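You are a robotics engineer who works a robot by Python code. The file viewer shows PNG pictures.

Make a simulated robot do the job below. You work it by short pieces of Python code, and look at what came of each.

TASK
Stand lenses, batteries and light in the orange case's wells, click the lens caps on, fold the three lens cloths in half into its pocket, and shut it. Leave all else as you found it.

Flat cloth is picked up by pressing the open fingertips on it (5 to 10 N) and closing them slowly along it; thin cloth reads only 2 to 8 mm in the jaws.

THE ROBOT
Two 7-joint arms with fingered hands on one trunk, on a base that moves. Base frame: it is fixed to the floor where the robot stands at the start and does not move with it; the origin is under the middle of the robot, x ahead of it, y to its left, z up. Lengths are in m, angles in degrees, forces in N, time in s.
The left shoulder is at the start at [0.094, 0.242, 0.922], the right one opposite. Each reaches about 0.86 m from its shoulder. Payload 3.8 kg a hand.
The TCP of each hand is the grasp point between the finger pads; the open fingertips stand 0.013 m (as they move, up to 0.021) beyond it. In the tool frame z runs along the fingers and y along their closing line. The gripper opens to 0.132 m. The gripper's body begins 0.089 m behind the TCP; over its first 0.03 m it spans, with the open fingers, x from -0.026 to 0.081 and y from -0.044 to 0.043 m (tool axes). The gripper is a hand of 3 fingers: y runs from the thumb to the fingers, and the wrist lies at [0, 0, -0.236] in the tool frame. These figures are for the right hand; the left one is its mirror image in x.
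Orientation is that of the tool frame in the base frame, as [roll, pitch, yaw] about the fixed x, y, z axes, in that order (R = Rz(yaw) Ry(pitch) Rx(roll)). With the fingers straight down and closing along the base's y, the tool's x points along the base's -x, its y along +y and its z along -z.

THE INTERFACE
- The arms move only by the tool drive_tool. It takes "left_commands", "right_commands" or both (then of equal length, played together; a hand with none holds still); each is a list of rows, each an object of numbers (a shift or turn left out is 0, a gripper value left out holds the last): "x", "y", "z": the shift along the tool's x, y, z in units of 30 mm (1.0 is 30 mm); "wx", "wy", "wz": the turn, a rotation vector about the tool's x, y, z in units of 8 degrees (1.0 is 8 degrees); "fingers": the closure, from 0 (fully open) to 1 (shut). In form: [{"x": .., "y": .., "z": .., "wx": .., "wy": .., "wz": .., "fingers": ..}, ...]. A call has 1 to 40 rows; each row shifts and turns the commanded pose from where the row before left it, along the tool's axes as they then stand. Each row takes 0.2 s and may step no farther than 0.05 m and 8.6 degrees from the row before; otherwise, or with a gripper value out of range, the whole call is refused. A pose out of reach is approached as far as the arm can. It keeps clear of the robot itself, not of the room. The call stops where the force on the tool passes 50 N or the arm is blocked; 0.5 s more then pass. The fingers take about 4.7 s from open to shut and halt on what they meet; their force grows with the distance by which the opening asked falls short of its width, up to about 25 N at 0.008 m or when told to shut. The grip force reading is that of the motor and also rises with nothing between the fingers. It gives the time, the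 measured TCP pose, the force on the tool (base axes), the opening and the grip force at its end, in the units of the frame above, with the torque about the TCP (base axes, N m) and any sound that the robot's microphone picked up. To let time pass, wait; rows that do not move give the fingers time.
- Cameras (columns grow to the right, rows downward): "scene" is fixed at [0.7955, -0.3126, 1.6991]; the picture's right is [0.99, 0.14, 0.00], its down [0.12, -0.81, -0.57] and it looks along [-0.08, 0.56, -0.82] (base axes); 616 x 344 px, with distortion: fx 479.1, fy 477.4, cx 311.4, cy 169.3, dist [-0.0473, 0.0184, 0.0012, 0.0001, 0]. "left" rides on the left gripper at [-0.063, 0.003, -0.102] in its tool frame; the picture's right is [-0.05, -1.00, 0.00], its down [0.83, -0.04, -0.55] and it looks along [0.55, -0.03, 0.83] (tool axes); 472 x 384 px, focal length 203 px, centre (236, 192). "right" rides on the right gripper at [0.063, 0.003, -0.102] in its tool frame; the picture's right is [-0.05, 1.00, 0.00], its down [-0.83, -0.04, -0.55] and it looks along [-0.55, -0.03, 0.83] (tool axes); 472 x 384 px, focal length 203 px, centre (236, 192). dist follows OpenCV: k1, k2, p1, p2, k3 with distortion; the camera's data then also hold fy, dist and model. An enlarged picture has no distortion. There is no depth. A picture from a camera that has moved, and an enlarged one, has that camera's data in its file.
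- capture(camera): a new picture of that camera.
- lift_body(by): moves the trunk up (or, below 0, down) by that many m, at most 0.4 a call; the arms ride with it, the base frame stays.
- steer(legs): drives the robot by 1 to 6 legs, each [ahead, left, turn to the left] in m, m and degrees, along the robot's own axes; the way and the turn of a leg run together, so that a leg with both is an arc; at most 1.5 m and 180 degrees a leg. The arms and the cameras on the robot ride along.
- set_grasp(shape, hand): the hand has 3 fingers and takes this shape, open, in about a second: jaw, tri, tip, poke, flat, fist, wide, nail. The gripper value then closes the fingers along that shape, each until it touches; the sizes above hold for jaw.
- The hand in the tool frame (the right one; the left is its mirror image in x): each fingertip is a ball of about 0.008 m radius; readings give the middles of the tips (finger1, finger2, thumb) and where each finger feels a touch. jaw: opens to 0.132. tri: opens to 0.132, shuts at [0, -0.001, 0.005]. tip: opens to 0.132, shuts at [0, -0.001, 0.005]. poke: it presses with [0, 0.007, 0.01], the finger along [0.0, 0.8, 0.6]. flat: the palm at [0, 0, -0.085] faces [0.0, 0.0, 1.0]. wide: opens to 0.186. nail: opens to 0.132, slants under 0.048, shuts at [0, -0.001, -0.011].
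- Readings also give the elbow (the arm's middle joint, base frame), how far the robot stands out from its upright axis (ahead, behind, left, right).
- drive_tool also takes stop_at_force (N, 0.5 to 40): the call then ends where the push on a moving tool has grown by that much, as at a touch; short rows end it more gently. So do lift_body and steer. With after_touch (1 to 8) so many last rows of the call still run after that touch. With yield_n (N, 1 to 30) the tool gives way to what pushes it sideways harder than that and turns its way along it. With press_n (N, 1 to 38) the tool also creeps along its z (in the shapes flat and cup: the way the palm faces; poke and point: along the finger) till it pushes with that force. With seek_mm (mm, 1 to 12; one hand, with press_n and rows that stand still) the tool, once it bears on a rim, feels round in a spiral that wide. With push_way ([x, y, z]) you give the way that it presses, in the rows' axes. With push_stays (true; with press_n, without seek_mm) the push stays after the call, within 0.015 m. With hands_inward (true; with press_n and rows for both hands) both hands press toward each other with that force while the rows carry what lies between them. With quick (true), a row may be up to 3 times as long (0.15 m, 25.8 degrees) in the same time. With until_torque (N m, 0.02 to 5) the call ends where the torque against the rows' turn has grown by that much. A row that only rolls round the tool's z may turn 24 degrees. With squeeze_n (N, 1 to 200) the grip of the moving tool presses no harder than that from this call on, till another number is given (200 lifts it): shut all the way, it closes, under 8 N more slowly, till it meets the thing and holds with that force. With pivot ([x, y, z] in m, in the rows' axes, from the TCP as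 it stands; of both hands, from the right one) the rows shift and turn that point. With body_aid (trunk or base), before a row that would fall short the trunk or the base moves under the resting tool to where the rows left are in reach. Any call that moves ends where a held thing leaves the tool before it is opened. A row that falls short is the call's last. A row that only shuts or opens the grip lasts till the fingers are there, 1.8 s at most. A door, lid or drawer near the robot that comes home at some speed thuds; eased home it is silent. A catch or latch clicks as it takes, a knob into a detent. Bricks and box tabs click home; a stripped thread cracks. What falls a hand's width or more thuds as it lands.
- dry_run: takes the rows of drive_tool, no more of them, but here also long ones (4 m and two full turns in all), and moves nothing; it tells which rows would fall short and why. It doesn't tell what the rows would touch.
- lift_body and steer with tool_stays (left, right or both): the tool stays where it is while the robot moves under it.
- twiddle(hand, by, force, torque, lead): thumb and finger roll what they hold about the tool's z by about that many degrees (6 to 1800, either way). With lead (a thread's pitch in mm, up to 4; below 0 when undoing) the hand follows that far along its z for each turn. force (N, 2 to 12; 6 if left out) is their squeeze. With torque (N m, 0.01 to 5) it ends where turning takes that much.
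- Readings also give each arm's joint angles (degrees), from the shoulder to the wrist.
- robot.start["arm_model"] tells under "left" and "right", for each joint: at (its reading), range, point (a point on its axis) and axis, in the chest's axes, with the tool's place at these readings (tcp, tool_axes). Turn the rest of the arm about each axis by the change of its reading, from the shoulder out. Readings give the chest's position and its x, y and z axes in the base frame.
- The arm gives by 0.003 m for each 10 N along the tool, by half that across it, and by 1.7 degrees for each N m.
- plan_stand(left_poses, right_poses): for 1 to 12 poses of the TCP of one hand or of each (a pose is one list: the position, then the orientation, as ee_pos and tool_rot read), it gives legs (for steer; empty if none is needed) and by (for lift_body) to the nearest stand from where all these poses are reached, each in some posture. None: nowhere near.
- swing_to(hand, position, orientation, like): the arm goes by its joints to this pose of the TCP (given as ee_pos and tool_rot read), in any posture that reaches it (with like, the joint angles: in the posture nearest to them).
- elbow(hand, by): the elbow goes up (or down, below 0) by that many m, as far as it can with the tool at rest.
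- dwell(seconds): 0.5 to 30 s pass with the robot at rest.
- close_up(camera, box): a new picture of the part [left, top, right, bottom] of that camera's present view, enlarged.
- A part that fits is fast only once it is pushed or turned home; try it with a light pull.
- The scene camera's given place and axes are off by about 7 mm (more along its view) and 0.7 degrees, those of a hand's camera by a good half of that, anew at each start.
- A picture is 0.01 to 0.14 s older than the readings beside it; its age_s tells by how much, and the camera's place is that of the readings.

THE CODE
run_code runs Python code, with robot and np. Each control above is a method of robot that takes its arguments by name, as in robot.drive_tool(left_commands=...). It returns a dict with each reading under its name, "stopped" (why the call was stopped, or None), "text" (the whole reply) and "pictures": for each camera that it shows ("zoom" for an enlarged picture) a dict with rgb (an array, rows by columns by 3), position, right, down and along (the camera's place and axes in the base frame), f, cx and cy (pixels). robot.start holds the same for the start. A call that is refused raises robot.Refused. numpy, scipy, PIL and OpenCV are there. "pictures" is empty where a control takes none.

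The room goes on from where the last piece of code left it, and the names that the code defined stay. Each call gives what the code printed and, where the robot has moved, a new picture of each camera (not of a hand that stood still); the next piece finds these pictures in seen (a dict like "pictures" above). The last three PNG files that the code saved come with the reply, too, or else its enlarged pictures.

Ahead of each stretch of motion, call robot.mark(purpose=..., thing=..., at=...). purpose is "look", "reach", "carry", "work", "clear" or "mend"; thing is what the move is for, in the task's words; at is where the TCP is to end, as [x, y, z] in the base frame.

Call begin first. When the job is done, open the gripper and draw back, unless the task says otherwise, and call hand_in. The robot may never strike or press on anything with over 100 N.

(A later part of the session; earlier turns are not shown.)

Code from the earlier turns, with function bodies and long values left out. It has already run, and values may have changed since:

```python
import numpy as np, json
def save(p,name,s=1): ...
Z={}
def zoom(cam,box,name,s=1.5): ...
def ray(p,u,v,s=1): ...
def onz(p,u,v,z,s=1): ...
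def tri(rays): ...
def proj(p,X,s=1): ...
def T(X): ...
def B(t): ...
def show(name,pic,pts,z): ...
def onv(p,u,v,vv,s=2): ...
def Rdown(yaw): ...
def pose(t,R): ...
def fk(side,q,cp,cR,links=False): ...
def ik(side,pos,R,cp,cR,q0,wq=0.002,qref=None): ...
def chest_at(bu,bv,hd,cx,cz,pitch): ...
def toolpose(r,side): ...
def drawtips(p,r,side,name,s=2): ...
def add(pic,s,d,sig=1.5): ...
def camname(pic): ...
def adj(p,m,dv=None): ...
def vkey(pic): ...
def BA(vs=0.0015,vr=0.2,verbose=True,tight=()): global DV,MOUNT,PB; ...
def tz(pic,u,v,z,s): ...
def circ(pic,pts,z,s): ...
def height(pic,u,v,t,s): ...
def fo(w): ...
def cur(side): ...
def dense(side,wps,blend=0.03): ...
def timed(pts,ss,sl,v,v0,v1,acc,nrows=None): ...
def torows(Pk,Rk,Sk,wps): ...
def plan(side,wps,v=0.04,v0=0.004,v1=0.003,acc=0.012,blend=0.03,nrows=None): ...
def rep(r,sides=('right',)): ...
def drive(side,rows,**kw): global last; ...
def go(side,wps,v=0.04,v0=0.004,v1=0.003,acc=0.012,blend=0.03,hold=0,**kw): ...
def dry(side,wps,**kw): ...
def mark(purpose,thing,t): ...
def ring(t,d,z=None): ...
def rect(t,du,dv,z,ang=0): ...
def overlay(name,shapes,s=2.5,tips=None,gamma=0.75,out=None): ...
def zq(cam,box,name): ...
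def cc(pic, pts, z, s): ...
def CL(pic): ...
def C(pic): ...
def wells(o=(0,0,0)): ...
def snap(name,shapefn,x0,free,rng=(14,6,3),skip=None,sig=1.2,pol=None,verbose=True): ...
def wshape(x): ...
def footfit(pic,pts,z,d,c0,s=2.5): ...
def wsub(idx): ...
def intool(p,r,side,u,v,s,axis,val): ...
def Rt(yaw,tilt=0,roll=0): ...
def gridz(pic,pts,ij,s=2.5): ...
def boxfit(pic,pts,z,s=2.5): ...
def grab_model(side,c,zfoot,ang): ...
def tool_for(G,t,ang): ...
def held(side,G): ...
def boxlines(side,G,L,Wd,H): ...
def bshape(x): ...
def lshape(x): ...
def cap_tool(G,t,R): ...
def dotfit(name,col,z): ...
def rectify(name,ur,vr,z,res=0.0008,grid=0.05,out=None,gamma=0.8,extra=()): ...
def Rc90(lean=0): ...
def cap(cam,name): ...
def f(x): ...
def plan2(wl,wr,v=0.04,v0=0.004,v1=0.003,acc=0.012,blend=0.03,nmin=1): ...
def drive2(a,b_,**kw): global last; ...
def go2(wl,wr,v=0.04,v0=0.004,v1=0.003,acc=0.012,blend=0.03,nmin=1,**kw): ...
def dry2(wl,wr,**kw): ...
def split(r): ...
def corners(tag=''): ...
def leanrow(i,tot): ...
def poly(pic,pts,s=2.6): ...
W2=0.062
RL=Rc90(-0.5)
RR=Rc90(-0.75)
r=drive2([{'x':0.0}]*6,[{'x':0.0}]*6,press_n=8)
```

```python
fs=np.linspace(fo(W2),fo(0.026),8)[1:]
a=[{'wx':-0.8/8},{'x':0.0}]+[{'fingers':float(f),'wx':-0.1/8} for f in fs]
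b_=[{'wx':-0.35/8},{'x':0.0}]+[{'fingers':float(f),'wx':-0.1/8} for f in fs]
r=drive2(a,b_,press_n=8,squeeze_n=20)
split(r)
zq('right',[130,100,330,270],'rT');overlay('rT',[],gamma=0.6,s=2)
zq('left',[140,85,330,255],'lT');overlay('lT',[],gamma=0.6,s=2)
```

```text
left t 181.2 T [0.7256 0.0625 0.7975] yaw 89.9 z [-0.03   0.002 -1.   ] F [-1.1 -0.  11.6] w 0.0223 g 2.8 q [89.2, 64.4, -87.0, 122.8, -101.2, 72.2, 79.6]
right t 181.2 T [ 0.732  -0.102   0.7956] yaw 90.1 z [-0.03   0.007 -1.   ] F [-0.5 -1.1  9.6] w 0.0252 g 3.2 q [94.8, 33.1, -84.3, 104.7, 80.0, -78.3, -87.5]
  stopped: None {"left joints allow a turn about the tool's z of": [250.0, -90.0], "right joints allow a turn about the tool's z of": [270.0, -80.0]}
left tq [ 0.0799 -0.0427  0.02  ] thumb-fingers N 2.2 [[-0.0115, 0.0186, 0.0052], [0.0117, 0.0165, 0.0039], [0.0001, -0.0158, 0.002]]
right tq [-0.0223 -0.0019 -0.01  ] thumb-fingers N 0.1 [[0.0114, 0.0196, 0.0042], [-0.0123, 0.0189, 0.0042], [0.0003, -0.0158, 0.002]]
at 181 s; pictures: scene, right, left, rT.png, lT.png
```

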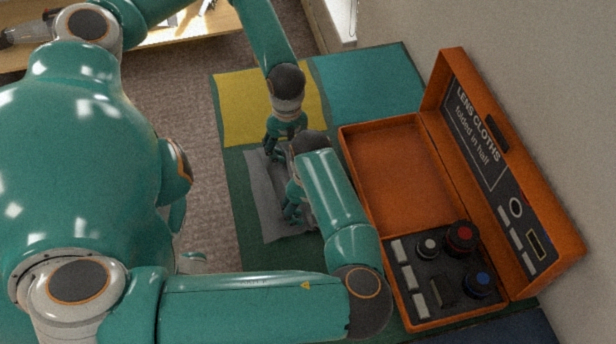

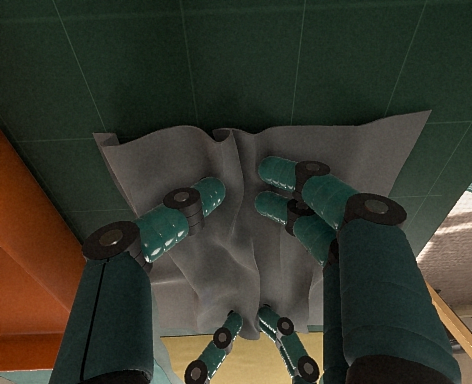

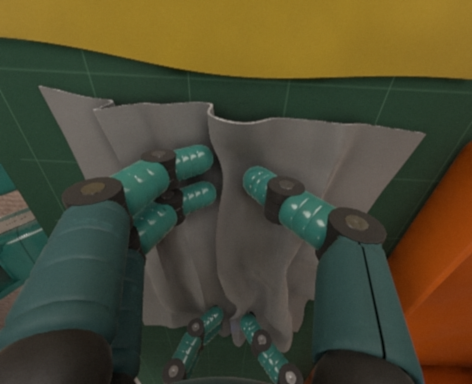

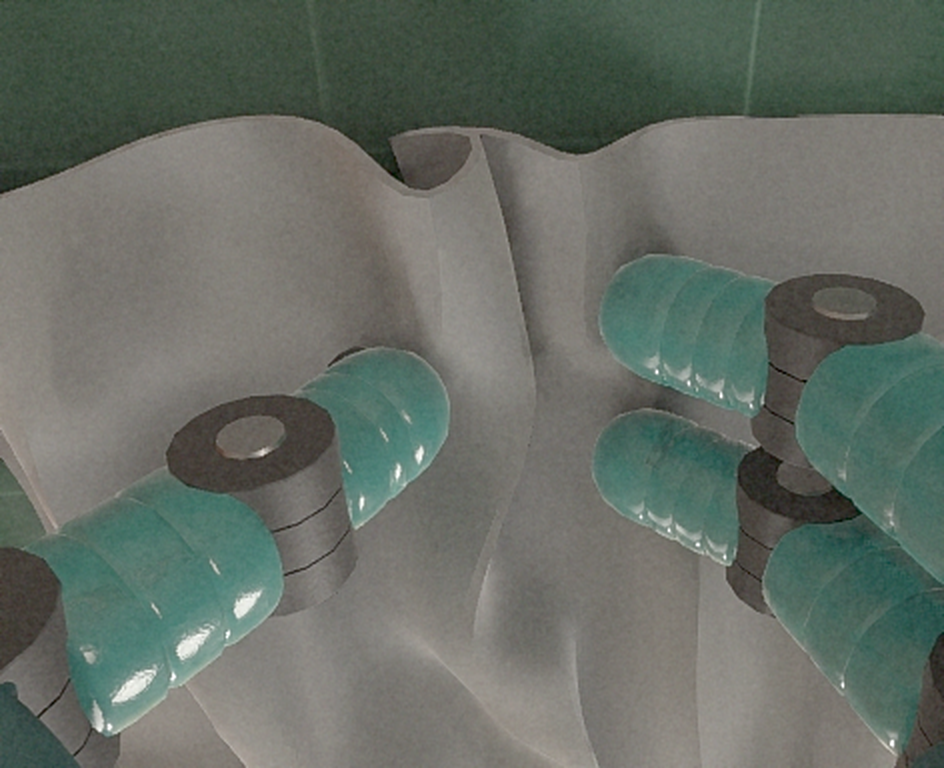

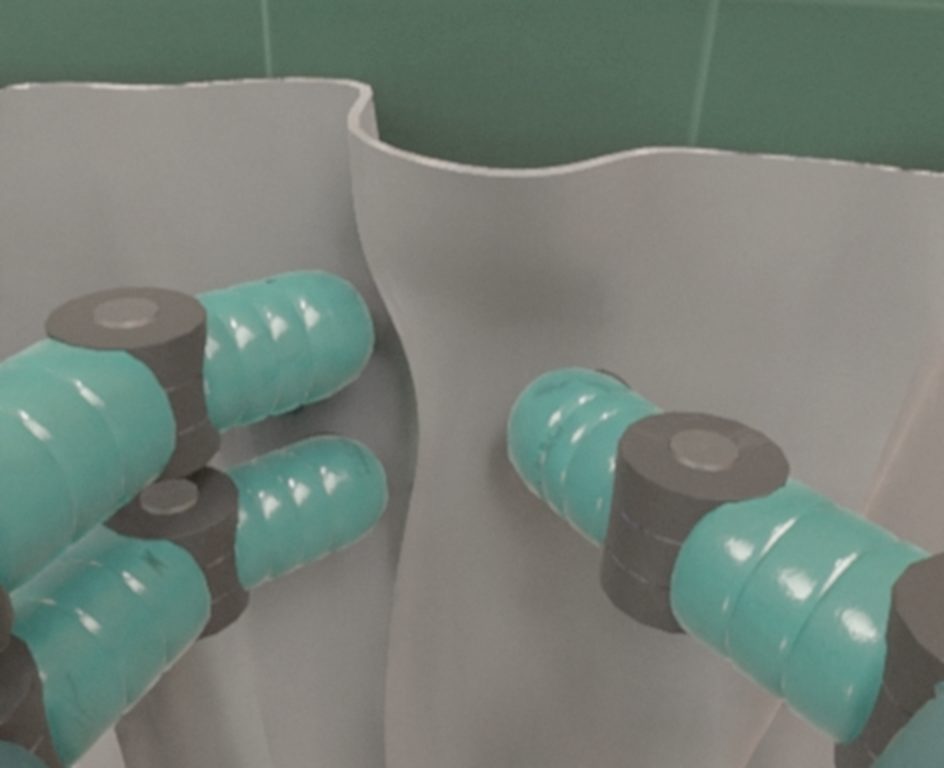

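```python
fs=list(np.linspace(fo(0.026),1,6)[1:])+[1]
rows=[{'fingers':float(f)} for f in fs]
r=drive2(rows,rows,press_n=8,squeeze_n=20)
split(r)
zq('right',[150,110,310,260],'rT');overlay('rT',[],gamma=0.6,s=2)
zq('left',[150,95,310,245],'lT');overlay('lT',[],gamma=0.6,s=2)
zq('right',[185,285,295,365],'rU');overlay('rU',[],gamma=0.6,s=2)
```

```text
left t 184.0 T [0.7259 0.0629 0.7963] yaw 90.0 z [-0.03   0.003 -1.   ] F [-0.1  1.1  6.7] w 0.0065 g 20.0 q [89.1, 64.3, -87.0, 122.7, -101.4, 72.3, 79.7]
right t 184.0 T [ 0.7327 -0.1017  0.7948] yaw 90.1 z [-0.031  0.007 -0.999] F [-1.6 -0.2  6.8] w 0.007 g 19.9 q [94.7, 33.1, -84.2, 104.5, 80.1, -78.3, -87.6]
  stopped: None {'left_mean force': [-1.06, 0.47, 7.39], 'right_mean force': [-1.25, -1.2, 7.51], "left joints allow a turn about the tool's z of": [250.0, -90.0], "right joints allow a turn about the tool's z of": [270.0, -80.0]}
left tq [ 0.0334 -0.0241  0.01  ] thumb-fingers N 2.1 [[-0.0122, 0.0078, 0.003], [0.0122, 0.0065, 0.003], [0.0004, -0.0043, 0.001]]
right tq [ 0.0019  0.0316 -0.02  ] thumb-fingers N -2.7 [[0.0117, 0.0092, 0.0024], [-0.0119, 0.0076, 0.0022], [-0.0003, -0.0042, 0.0004]]
at 184 s; pictures: scene, right, left, rT.png, lT.png, rU.png
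```

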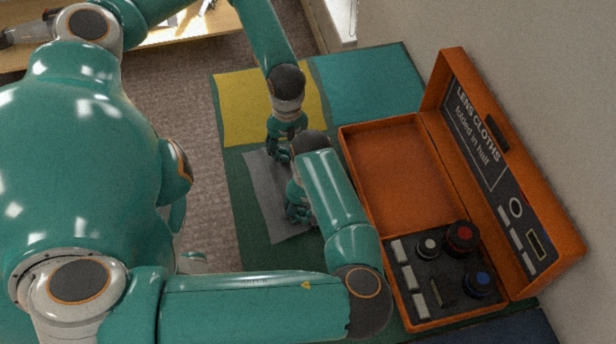

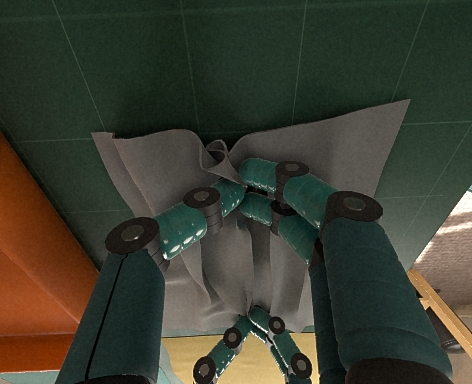

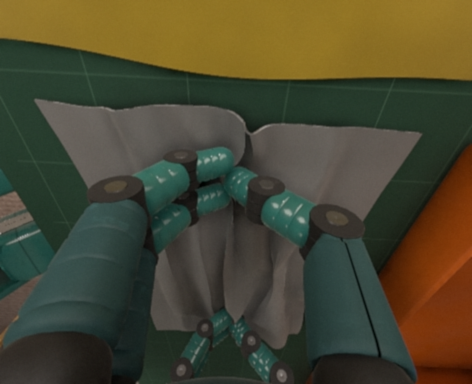

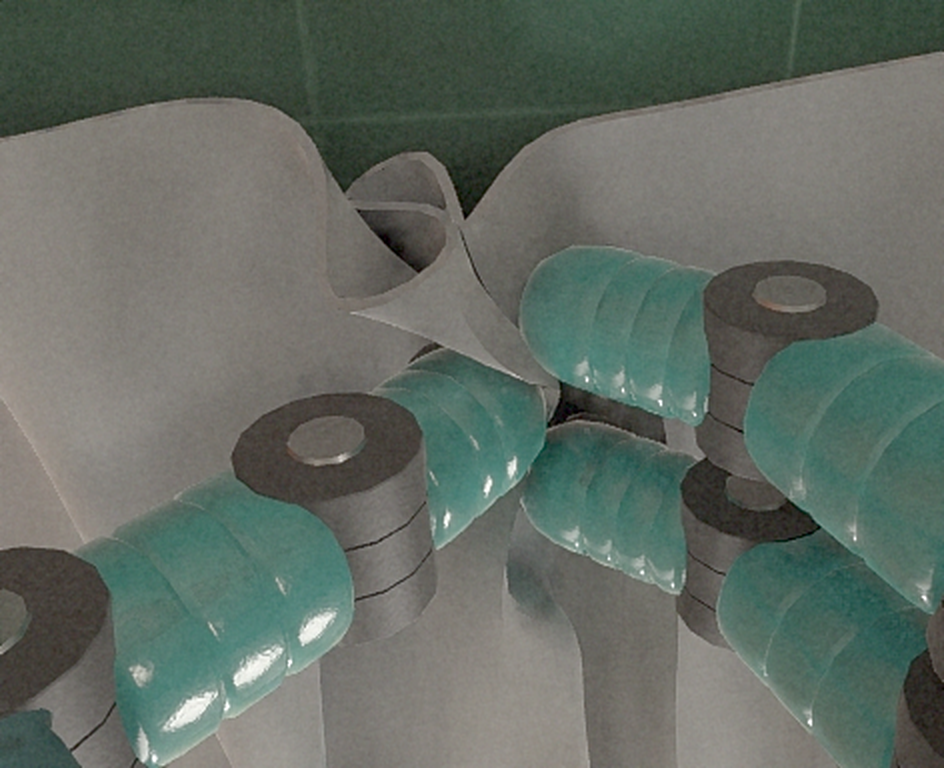

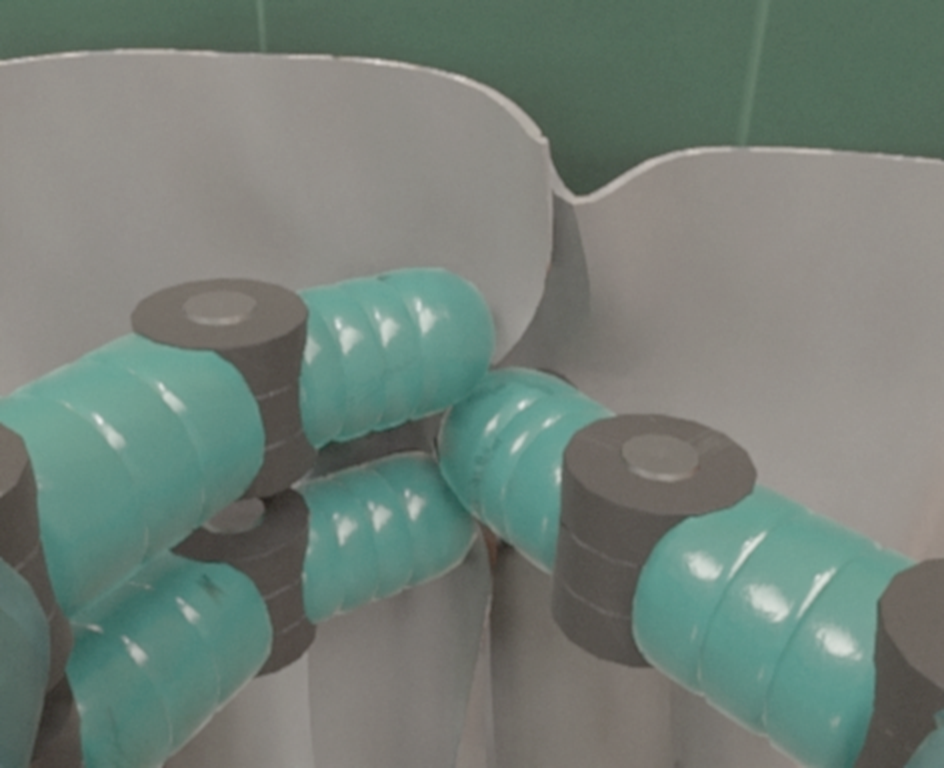

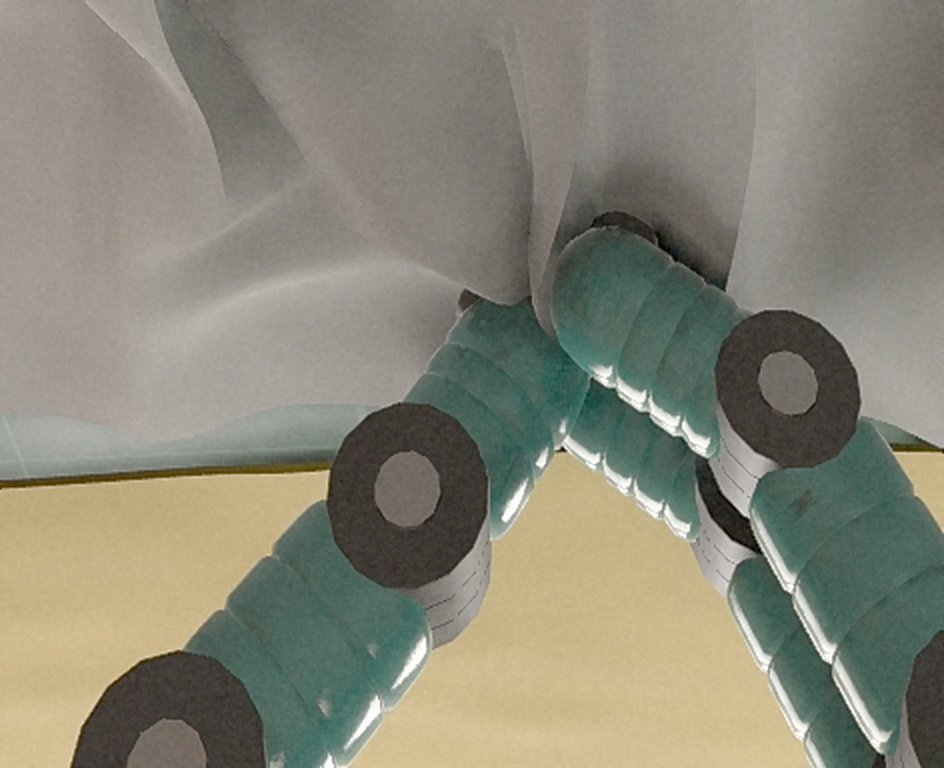

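```python
mark('carry','grey lens cloth',[1.01,-0.143,0.94])
pl,Rl_=cur('left');pr,Rr_=cur('right')
r=go2([([pl[0],pl[1]-0.002,0.86],Rl_)],[([pr[0],pr[1]+0.002,0.86],Rr_)],v=0.008,v0=0.002,v1=0.004,acc=0.001)
zq('scene',[210,110,380,260],'sd');save(Z['sd'],'sd.png',2)
```

```text
left t 186.8 T [0.7265 0.0609 0.8574] yaw 89.9 z [-0.031  0.004 -1.   ] F [ 0.1 -0.4  0. ] w 0.0048 g 19.9 q [94.5, 67.6, -82.2, 126.0, -93.0, 77.5, 79.2]
right t 186.8 T [ 0.7324 -0.1001  0.8567] yaw 90.2 z [-0.031  0.007 -0.999] F [-0.1 -0.1 -0.1] w 0.0031 g 19.9 q [99.6, 35.4, -79.3, 107.7, 86.4, -83.2, -86.7]
  stopped: None {"left joints allow a turn about the tool's z of": [250.0, -90.0], "right joints allow a turn about the tool's z of": [260.0, -80.0]}
at 187 s; pictures: scene, right, left, sd.png
```

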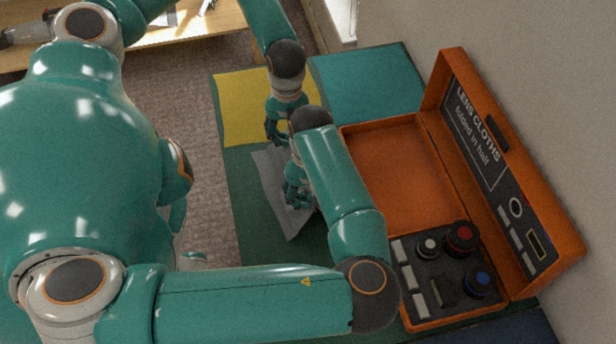

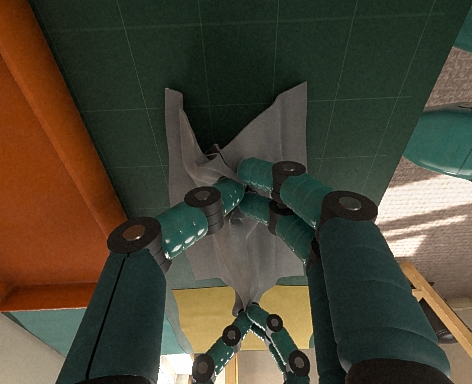

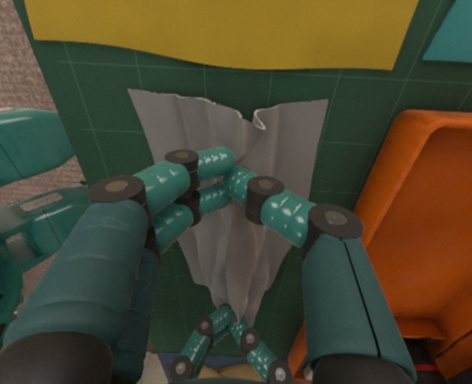

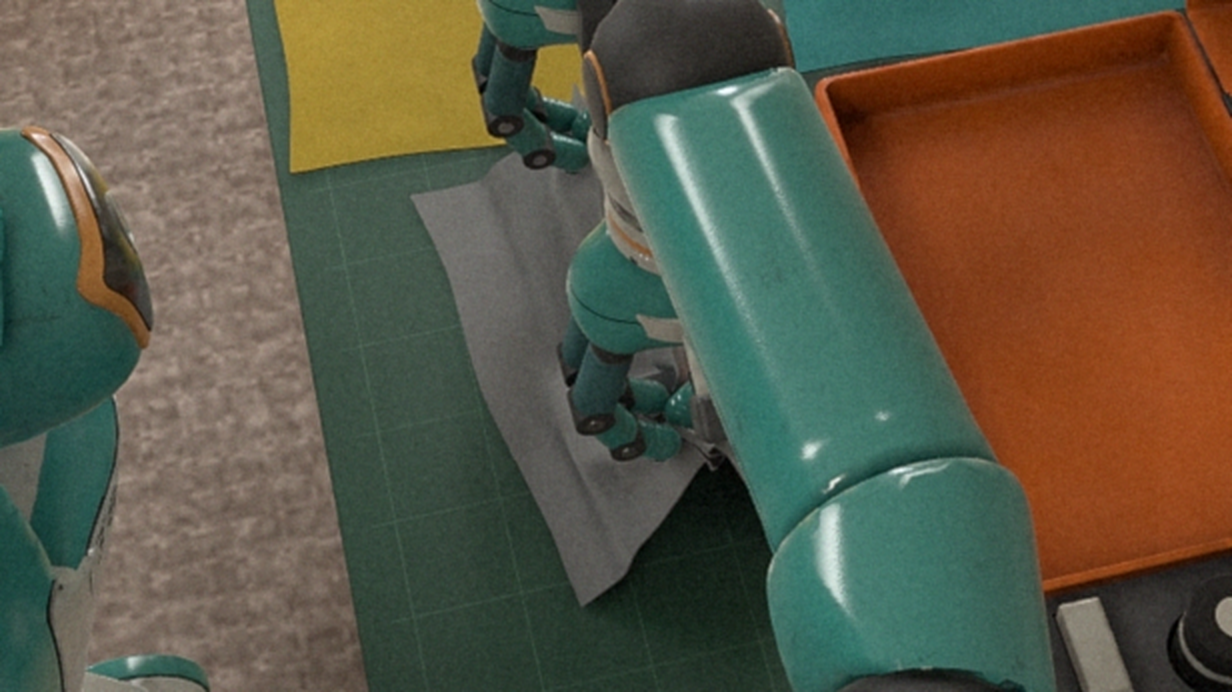

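```python
wl=[([0.735,0.058,0.985],Rc90(5)),([0.93,0.029,0.985],Rc90(22)),([1.0,0.029,0.955],Rc90(28))]
wr=[([0.738,-0.104,0.985],Rc90(5)),([0.93,-0.135,0.985],Rc90(22)),([1.0,-0.135,0.955],Rc90(28))]
if dry2(wl,wr,v=0.025,blend=0.05,acc=0.004):
    r=go2(wl,wr,v=0.025,blend=0.05,acc=0.004)
    zq('scene',[320,70,500,260],'sd');save(Z['sd'],'sd.png',2)
```

```text
20 every row is in reach
left 
left t 191.3 T [1.0002 0.0296 0.9541] yaw 90.1 z [ 0.465  0.003 -0.885] F [-0.5 -0.9 -0.8] w 0.0022 g 20.0 q [104.5, 52.9, -79.0, 87.3, -108.0, 71.3, 61.8]
right t 191.3 T [ 1.0005 -0.1349  0.9542] yaw 89.7 z [ 0.465 -0.006 -0.885] F [ 0.   0.9 -0.6] w 0.0031 g 19.6 q [108.1, 35.8, -78.5, 76.3, 69.8, -75.6, -112.2]
  stopped: None {"left joints allow a turn about the tool's z of": [230.0, -110.0], "right joints allow a turn about the tool's z of": [350.0, -60.0]}
at 191 s; pictures: scene, right, left, sd.png
```

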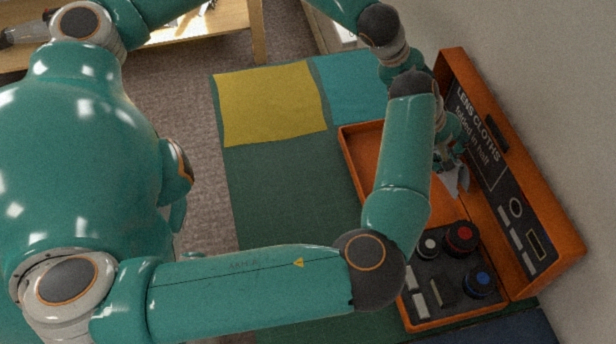

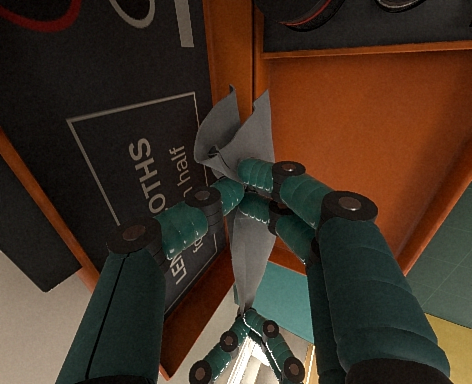

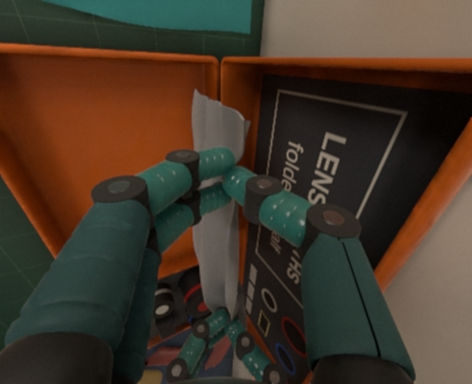

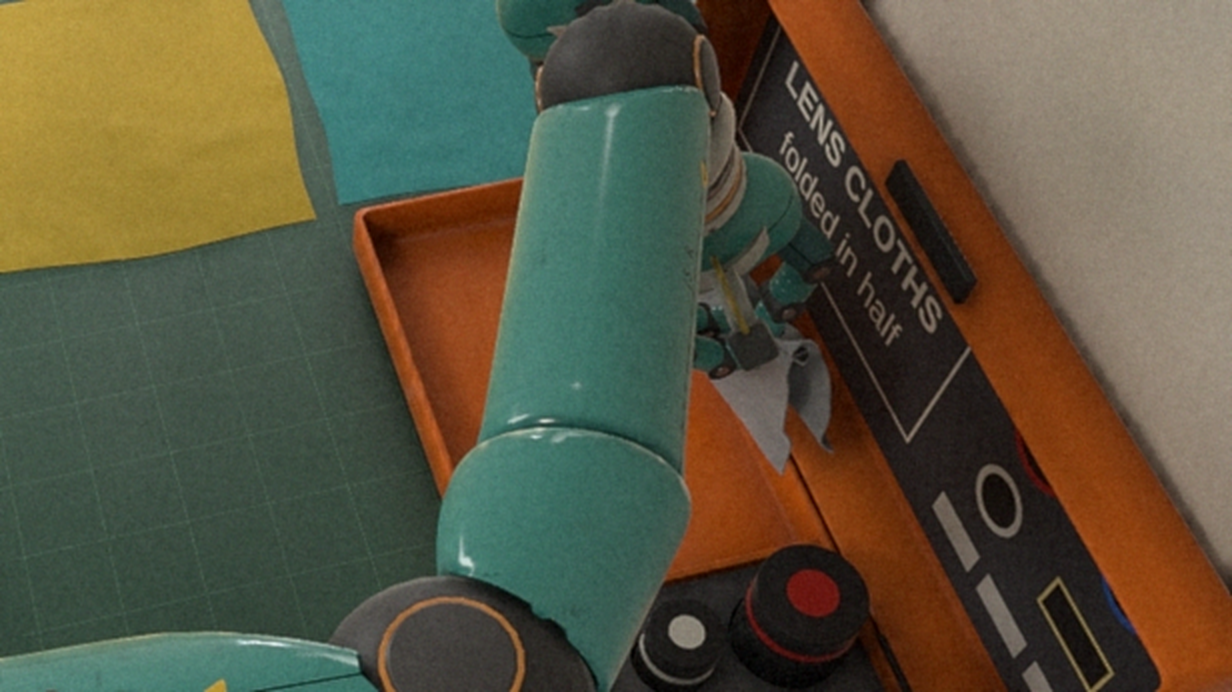

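```python
cap('right','rR');cap('left','lR')
for nm,a,b_ in (('near',(268,89),(782,473)),('far',(233,85),(832,453))):
    X,e=tri([ray(C('rR'),*a),ray(C('sd'),*b_,2)]);print(nm,T(X),np.round(e,4))
for z in (0.83,0.84,0.85): print(z,tz('lR',195,90,z,1))
zq('left',[160,60,300,200],'lT');overlay('lT',[],gamma=0.6,s=2)
zq('right',[160,60,320,220],'rT');overlay('rT',[],gamma=0.6,s=2)
print('left wall',tz('lR',100,52,0.822,1),tz('lR',200,62,0.822,1),'divider',tz('rR',400,46,0.817,1))
```

```text
near [ 1.0175 -0.1793  0.8671] [0.0021 0.0021]
far [ 1.0412 -0.1831  0.8832] [0.0023 0.0023]
0.83 [1.0222 0.0612 0.83  ]
0.84 [1.0189 0.0624 0.84  ]
0.85 [1.0157 0.0637 0.85  ]
left wall [0.9497 0.088  0.822 ] [1.0314 0.0842 0.822 ] divider [ 0.9304 -0.2022  0.817 ]
at 192 s; pictures: lT.png, rT.png
```

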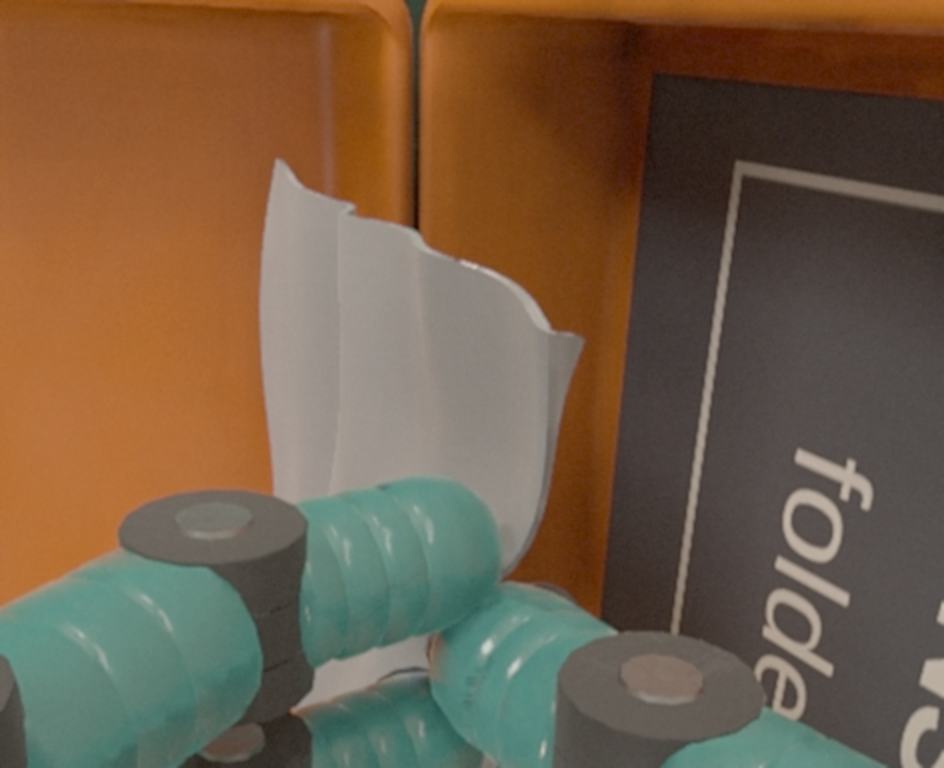

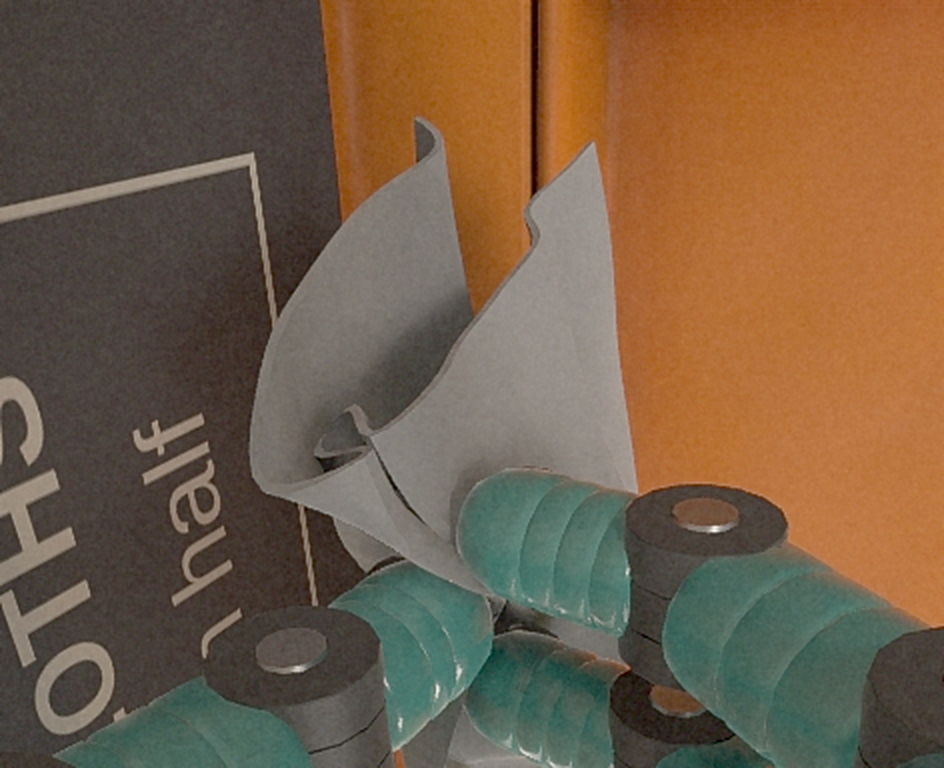

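```python
mark('carry','grey lens cloth',[0.915,-0.136,0.813])
wl=[([0.996,0.031,0.897],Rc90(26)),([0.94,0.032,0.832],Rc90(18)),([0.914,0.033,0.814],Rc90(13))]
wr=[([0.994,-0.135,0.890],Rc90(26)),([0.94,-0.136,0.830],Rc90(18)),([0.916,-0.136,0.813],Rc90(13))]
if dry2(wl,wr,v=0.012,blend=0.015,acc=0.003):
    r=go2(wl,wr,v=0.012,blend=0.015,acc=0.003)
    zq('scene',[320,90,480,260],'sd');save(Z['sd'],'sd.png',2)
```

```text
17 every row is in reach
left 
left t 195.9 T [0.914  0.0321 0.8137] yaw 89.7 z [ 0.225  0.001 -0.974] F [ 0.  -2.9  0.4] w 0.0022 g 20.1 q [93.5, 51.4, -83.4, 92.4, -105.9, 68.9, 65.2]
right t 195.9 T [ 0.9156 -0.1359  0.8124] yaw 90.3 z [ 0.23   0.003 -0.973] F [ 0.5  3.  -0.3] w 0.0031 g 20.2 q [96.5, 33.9, -82.0, 81.6, 72.2, -73.3, -108.4]
  stopped: None {"left joints allow a turn about the tool's z of": [240.0, -110.0], "right joints allow a turn about the tool's z of": [340.0, -60.0]}
at 196 s; pictures: scene, right, left, sd.png
```

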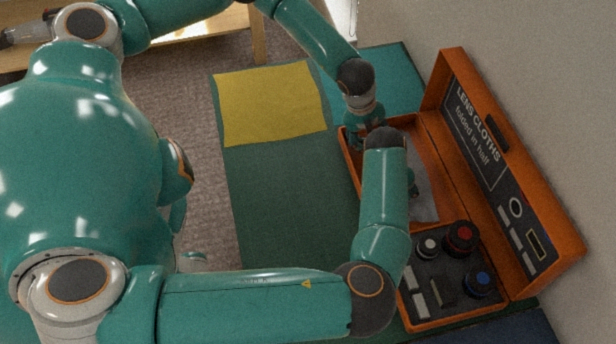

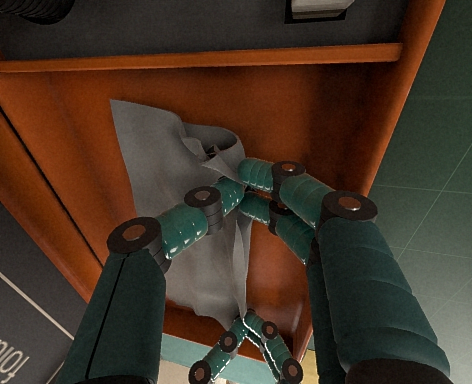

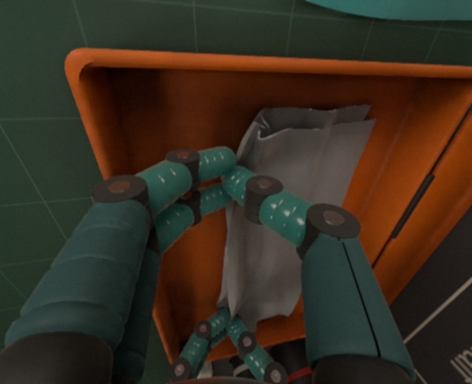

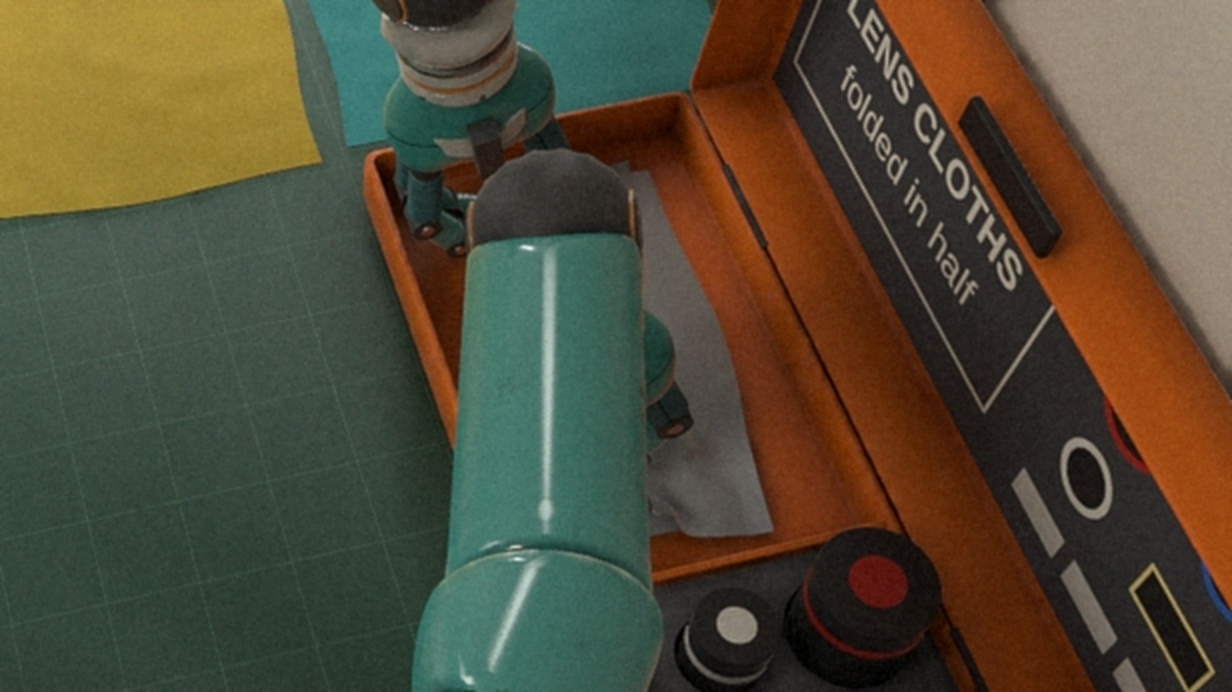

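```python
mark('clear','grey lens cloth',[0.905,-0.134,0.88])
r=go2([([0.912,0.029,0.812],Rc90(13))],[([0.913,-0.133,0.811],Rc90(13))],v=0.004)
drive2([{'fingers':fo(0.028)}],[{'fingers':fo(0.028)}])
r=go2([([0.905,0.029,0.83],Rc90(10)),([0.905,0.029,0.875],Rc90(3))],[([0.906,-0.133,0.83],Rc90(10)),([0.906,-0.133,0.875],Rc90(3))],v=0.015,blend=0.01)
zq('right',[90,60,340,300],'rT');overlay('rT',[],gamma=0.6,s=2.2)
zq('left',[130,60,400,310],'lT');overlay('lT',[],gamma=0.6,s=2.2)
```

```text
left t 196.9 T [0.9121 0.0296 0.8117] yaw 90.3 z [ 0.223 -0.006 -0.975] F [-0.1 -0.4 -0.1] w 0.0022 g 20.0 q [93.2, 51.3, -83.3, 92.6, -106.0, 68.7, 66.0]
right t 196.9 T [ 0.9142 -0.1338  0.8111] yaw 89.9 z [ 0.228 -0.009 -0.974] F [0.2 0.3 0.1] w 0.0031 g 19.7 q [96.6, 33.2, -82.2, 81.1, 72.1, -73.9, -107.7]
  stopped: None {"left joints allow a turn about the tool's z of": [240.0, -110.0], "right joints allow a turn about the tool's z of": [340.0, -60.0]}
left t 198.0 T [0.9122 0.0293 0.8118] yaw 90.3 z [ 0.223 -0.006 -0.975] F [-0.2 -0.  -0.4] w 0.0288 g 0.1 q [93.2, 51.3, -83.3, 92.6, -106.0, 68.7, 66.0]
right t 198.0 T [ 0.9143 -0.1337  0.8113] yaw 89.9 z [ 0.228 -0.008 -0.974] F [ 0.1 -0.2  0. ] w 0.0288 g 0.2 q [96.6, 33.2, -82.2, 81.2, 72.1, -73.9, -107.7]
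  stopped: None {'left_mean force': [-0.14, -0.19, -0.33], 'right_mean force': [0.11, 0.08, -0.04], "left joints allow a turn about the tool's z of": [240.0, -110.0], "right joints allow a turn about the tool's z of": [340.0, -60.0]}
left t 199.7 T [0.9048 0.0295 0.8751] yaw 89.9 z [ 0.059  0.002 -0.998] F [-0.  -0.3 -0.2] w 0.029 g 0.1 q [99.5, 51.0, -80.5, 86.6, -90.6, 79.3, 57.2]
right t 199.7 T [ 0.9056 -0.1326  0.8756] yaw 90.1 z [ 0.049  0.002 -0.999] F [ 0.3 -0.   0. ] w 0.0278 g 0.0 q [101.2, 33.1, -76.3, 74.4, 86.3, -84.1, -117.2]
  stopped: None {"left joints allow a turn about the tool's z of": [220.0, -110.0], "right joints allow a turn about the tool's z of": [290.0, -50.0]}
at 200 s; pictures: scene, right, left, rT.png, lT.png
```

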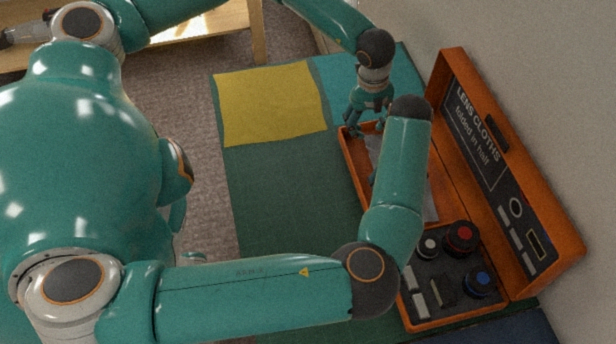

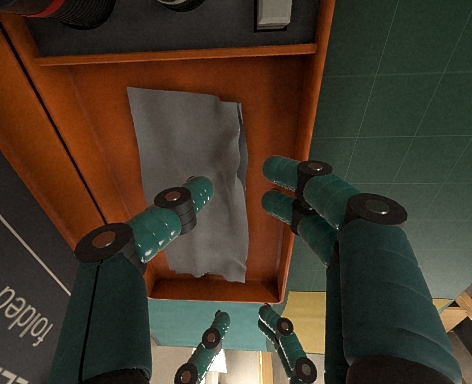

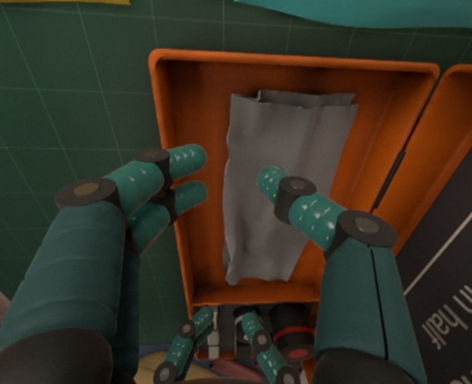

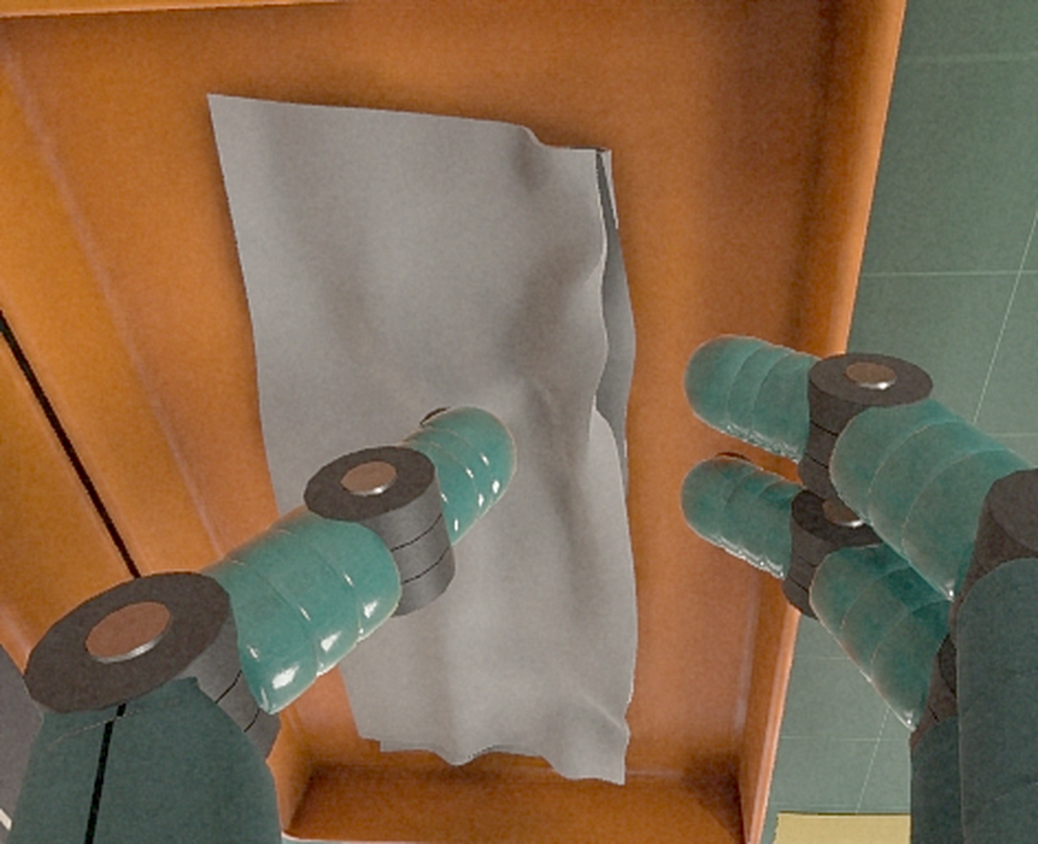

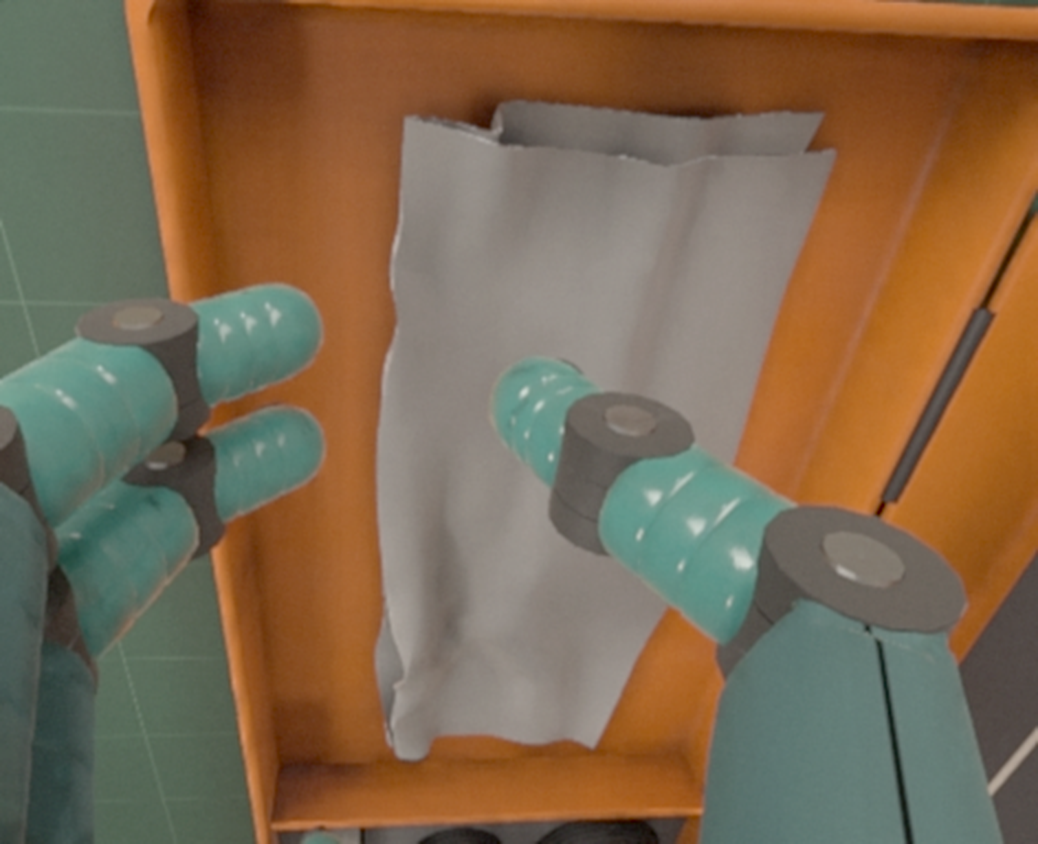

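```python
rectify('rT',(0.85,1.06),(-0.21,0.10),0.795,res=0.0003,grid=0.025,gamma=0.6);rectify('lT',(0.85,1.06),(-0.21,0.10),0.795,res=0.0003,grid=0.025,gamma=0.6)
zq('right',[190,70,280,160],'rU');overlay('rU',[],gamma=0.6,s=2)
```

```text
at 200 s; pictures: rT_top.png, lT_top.png, rU.png
```

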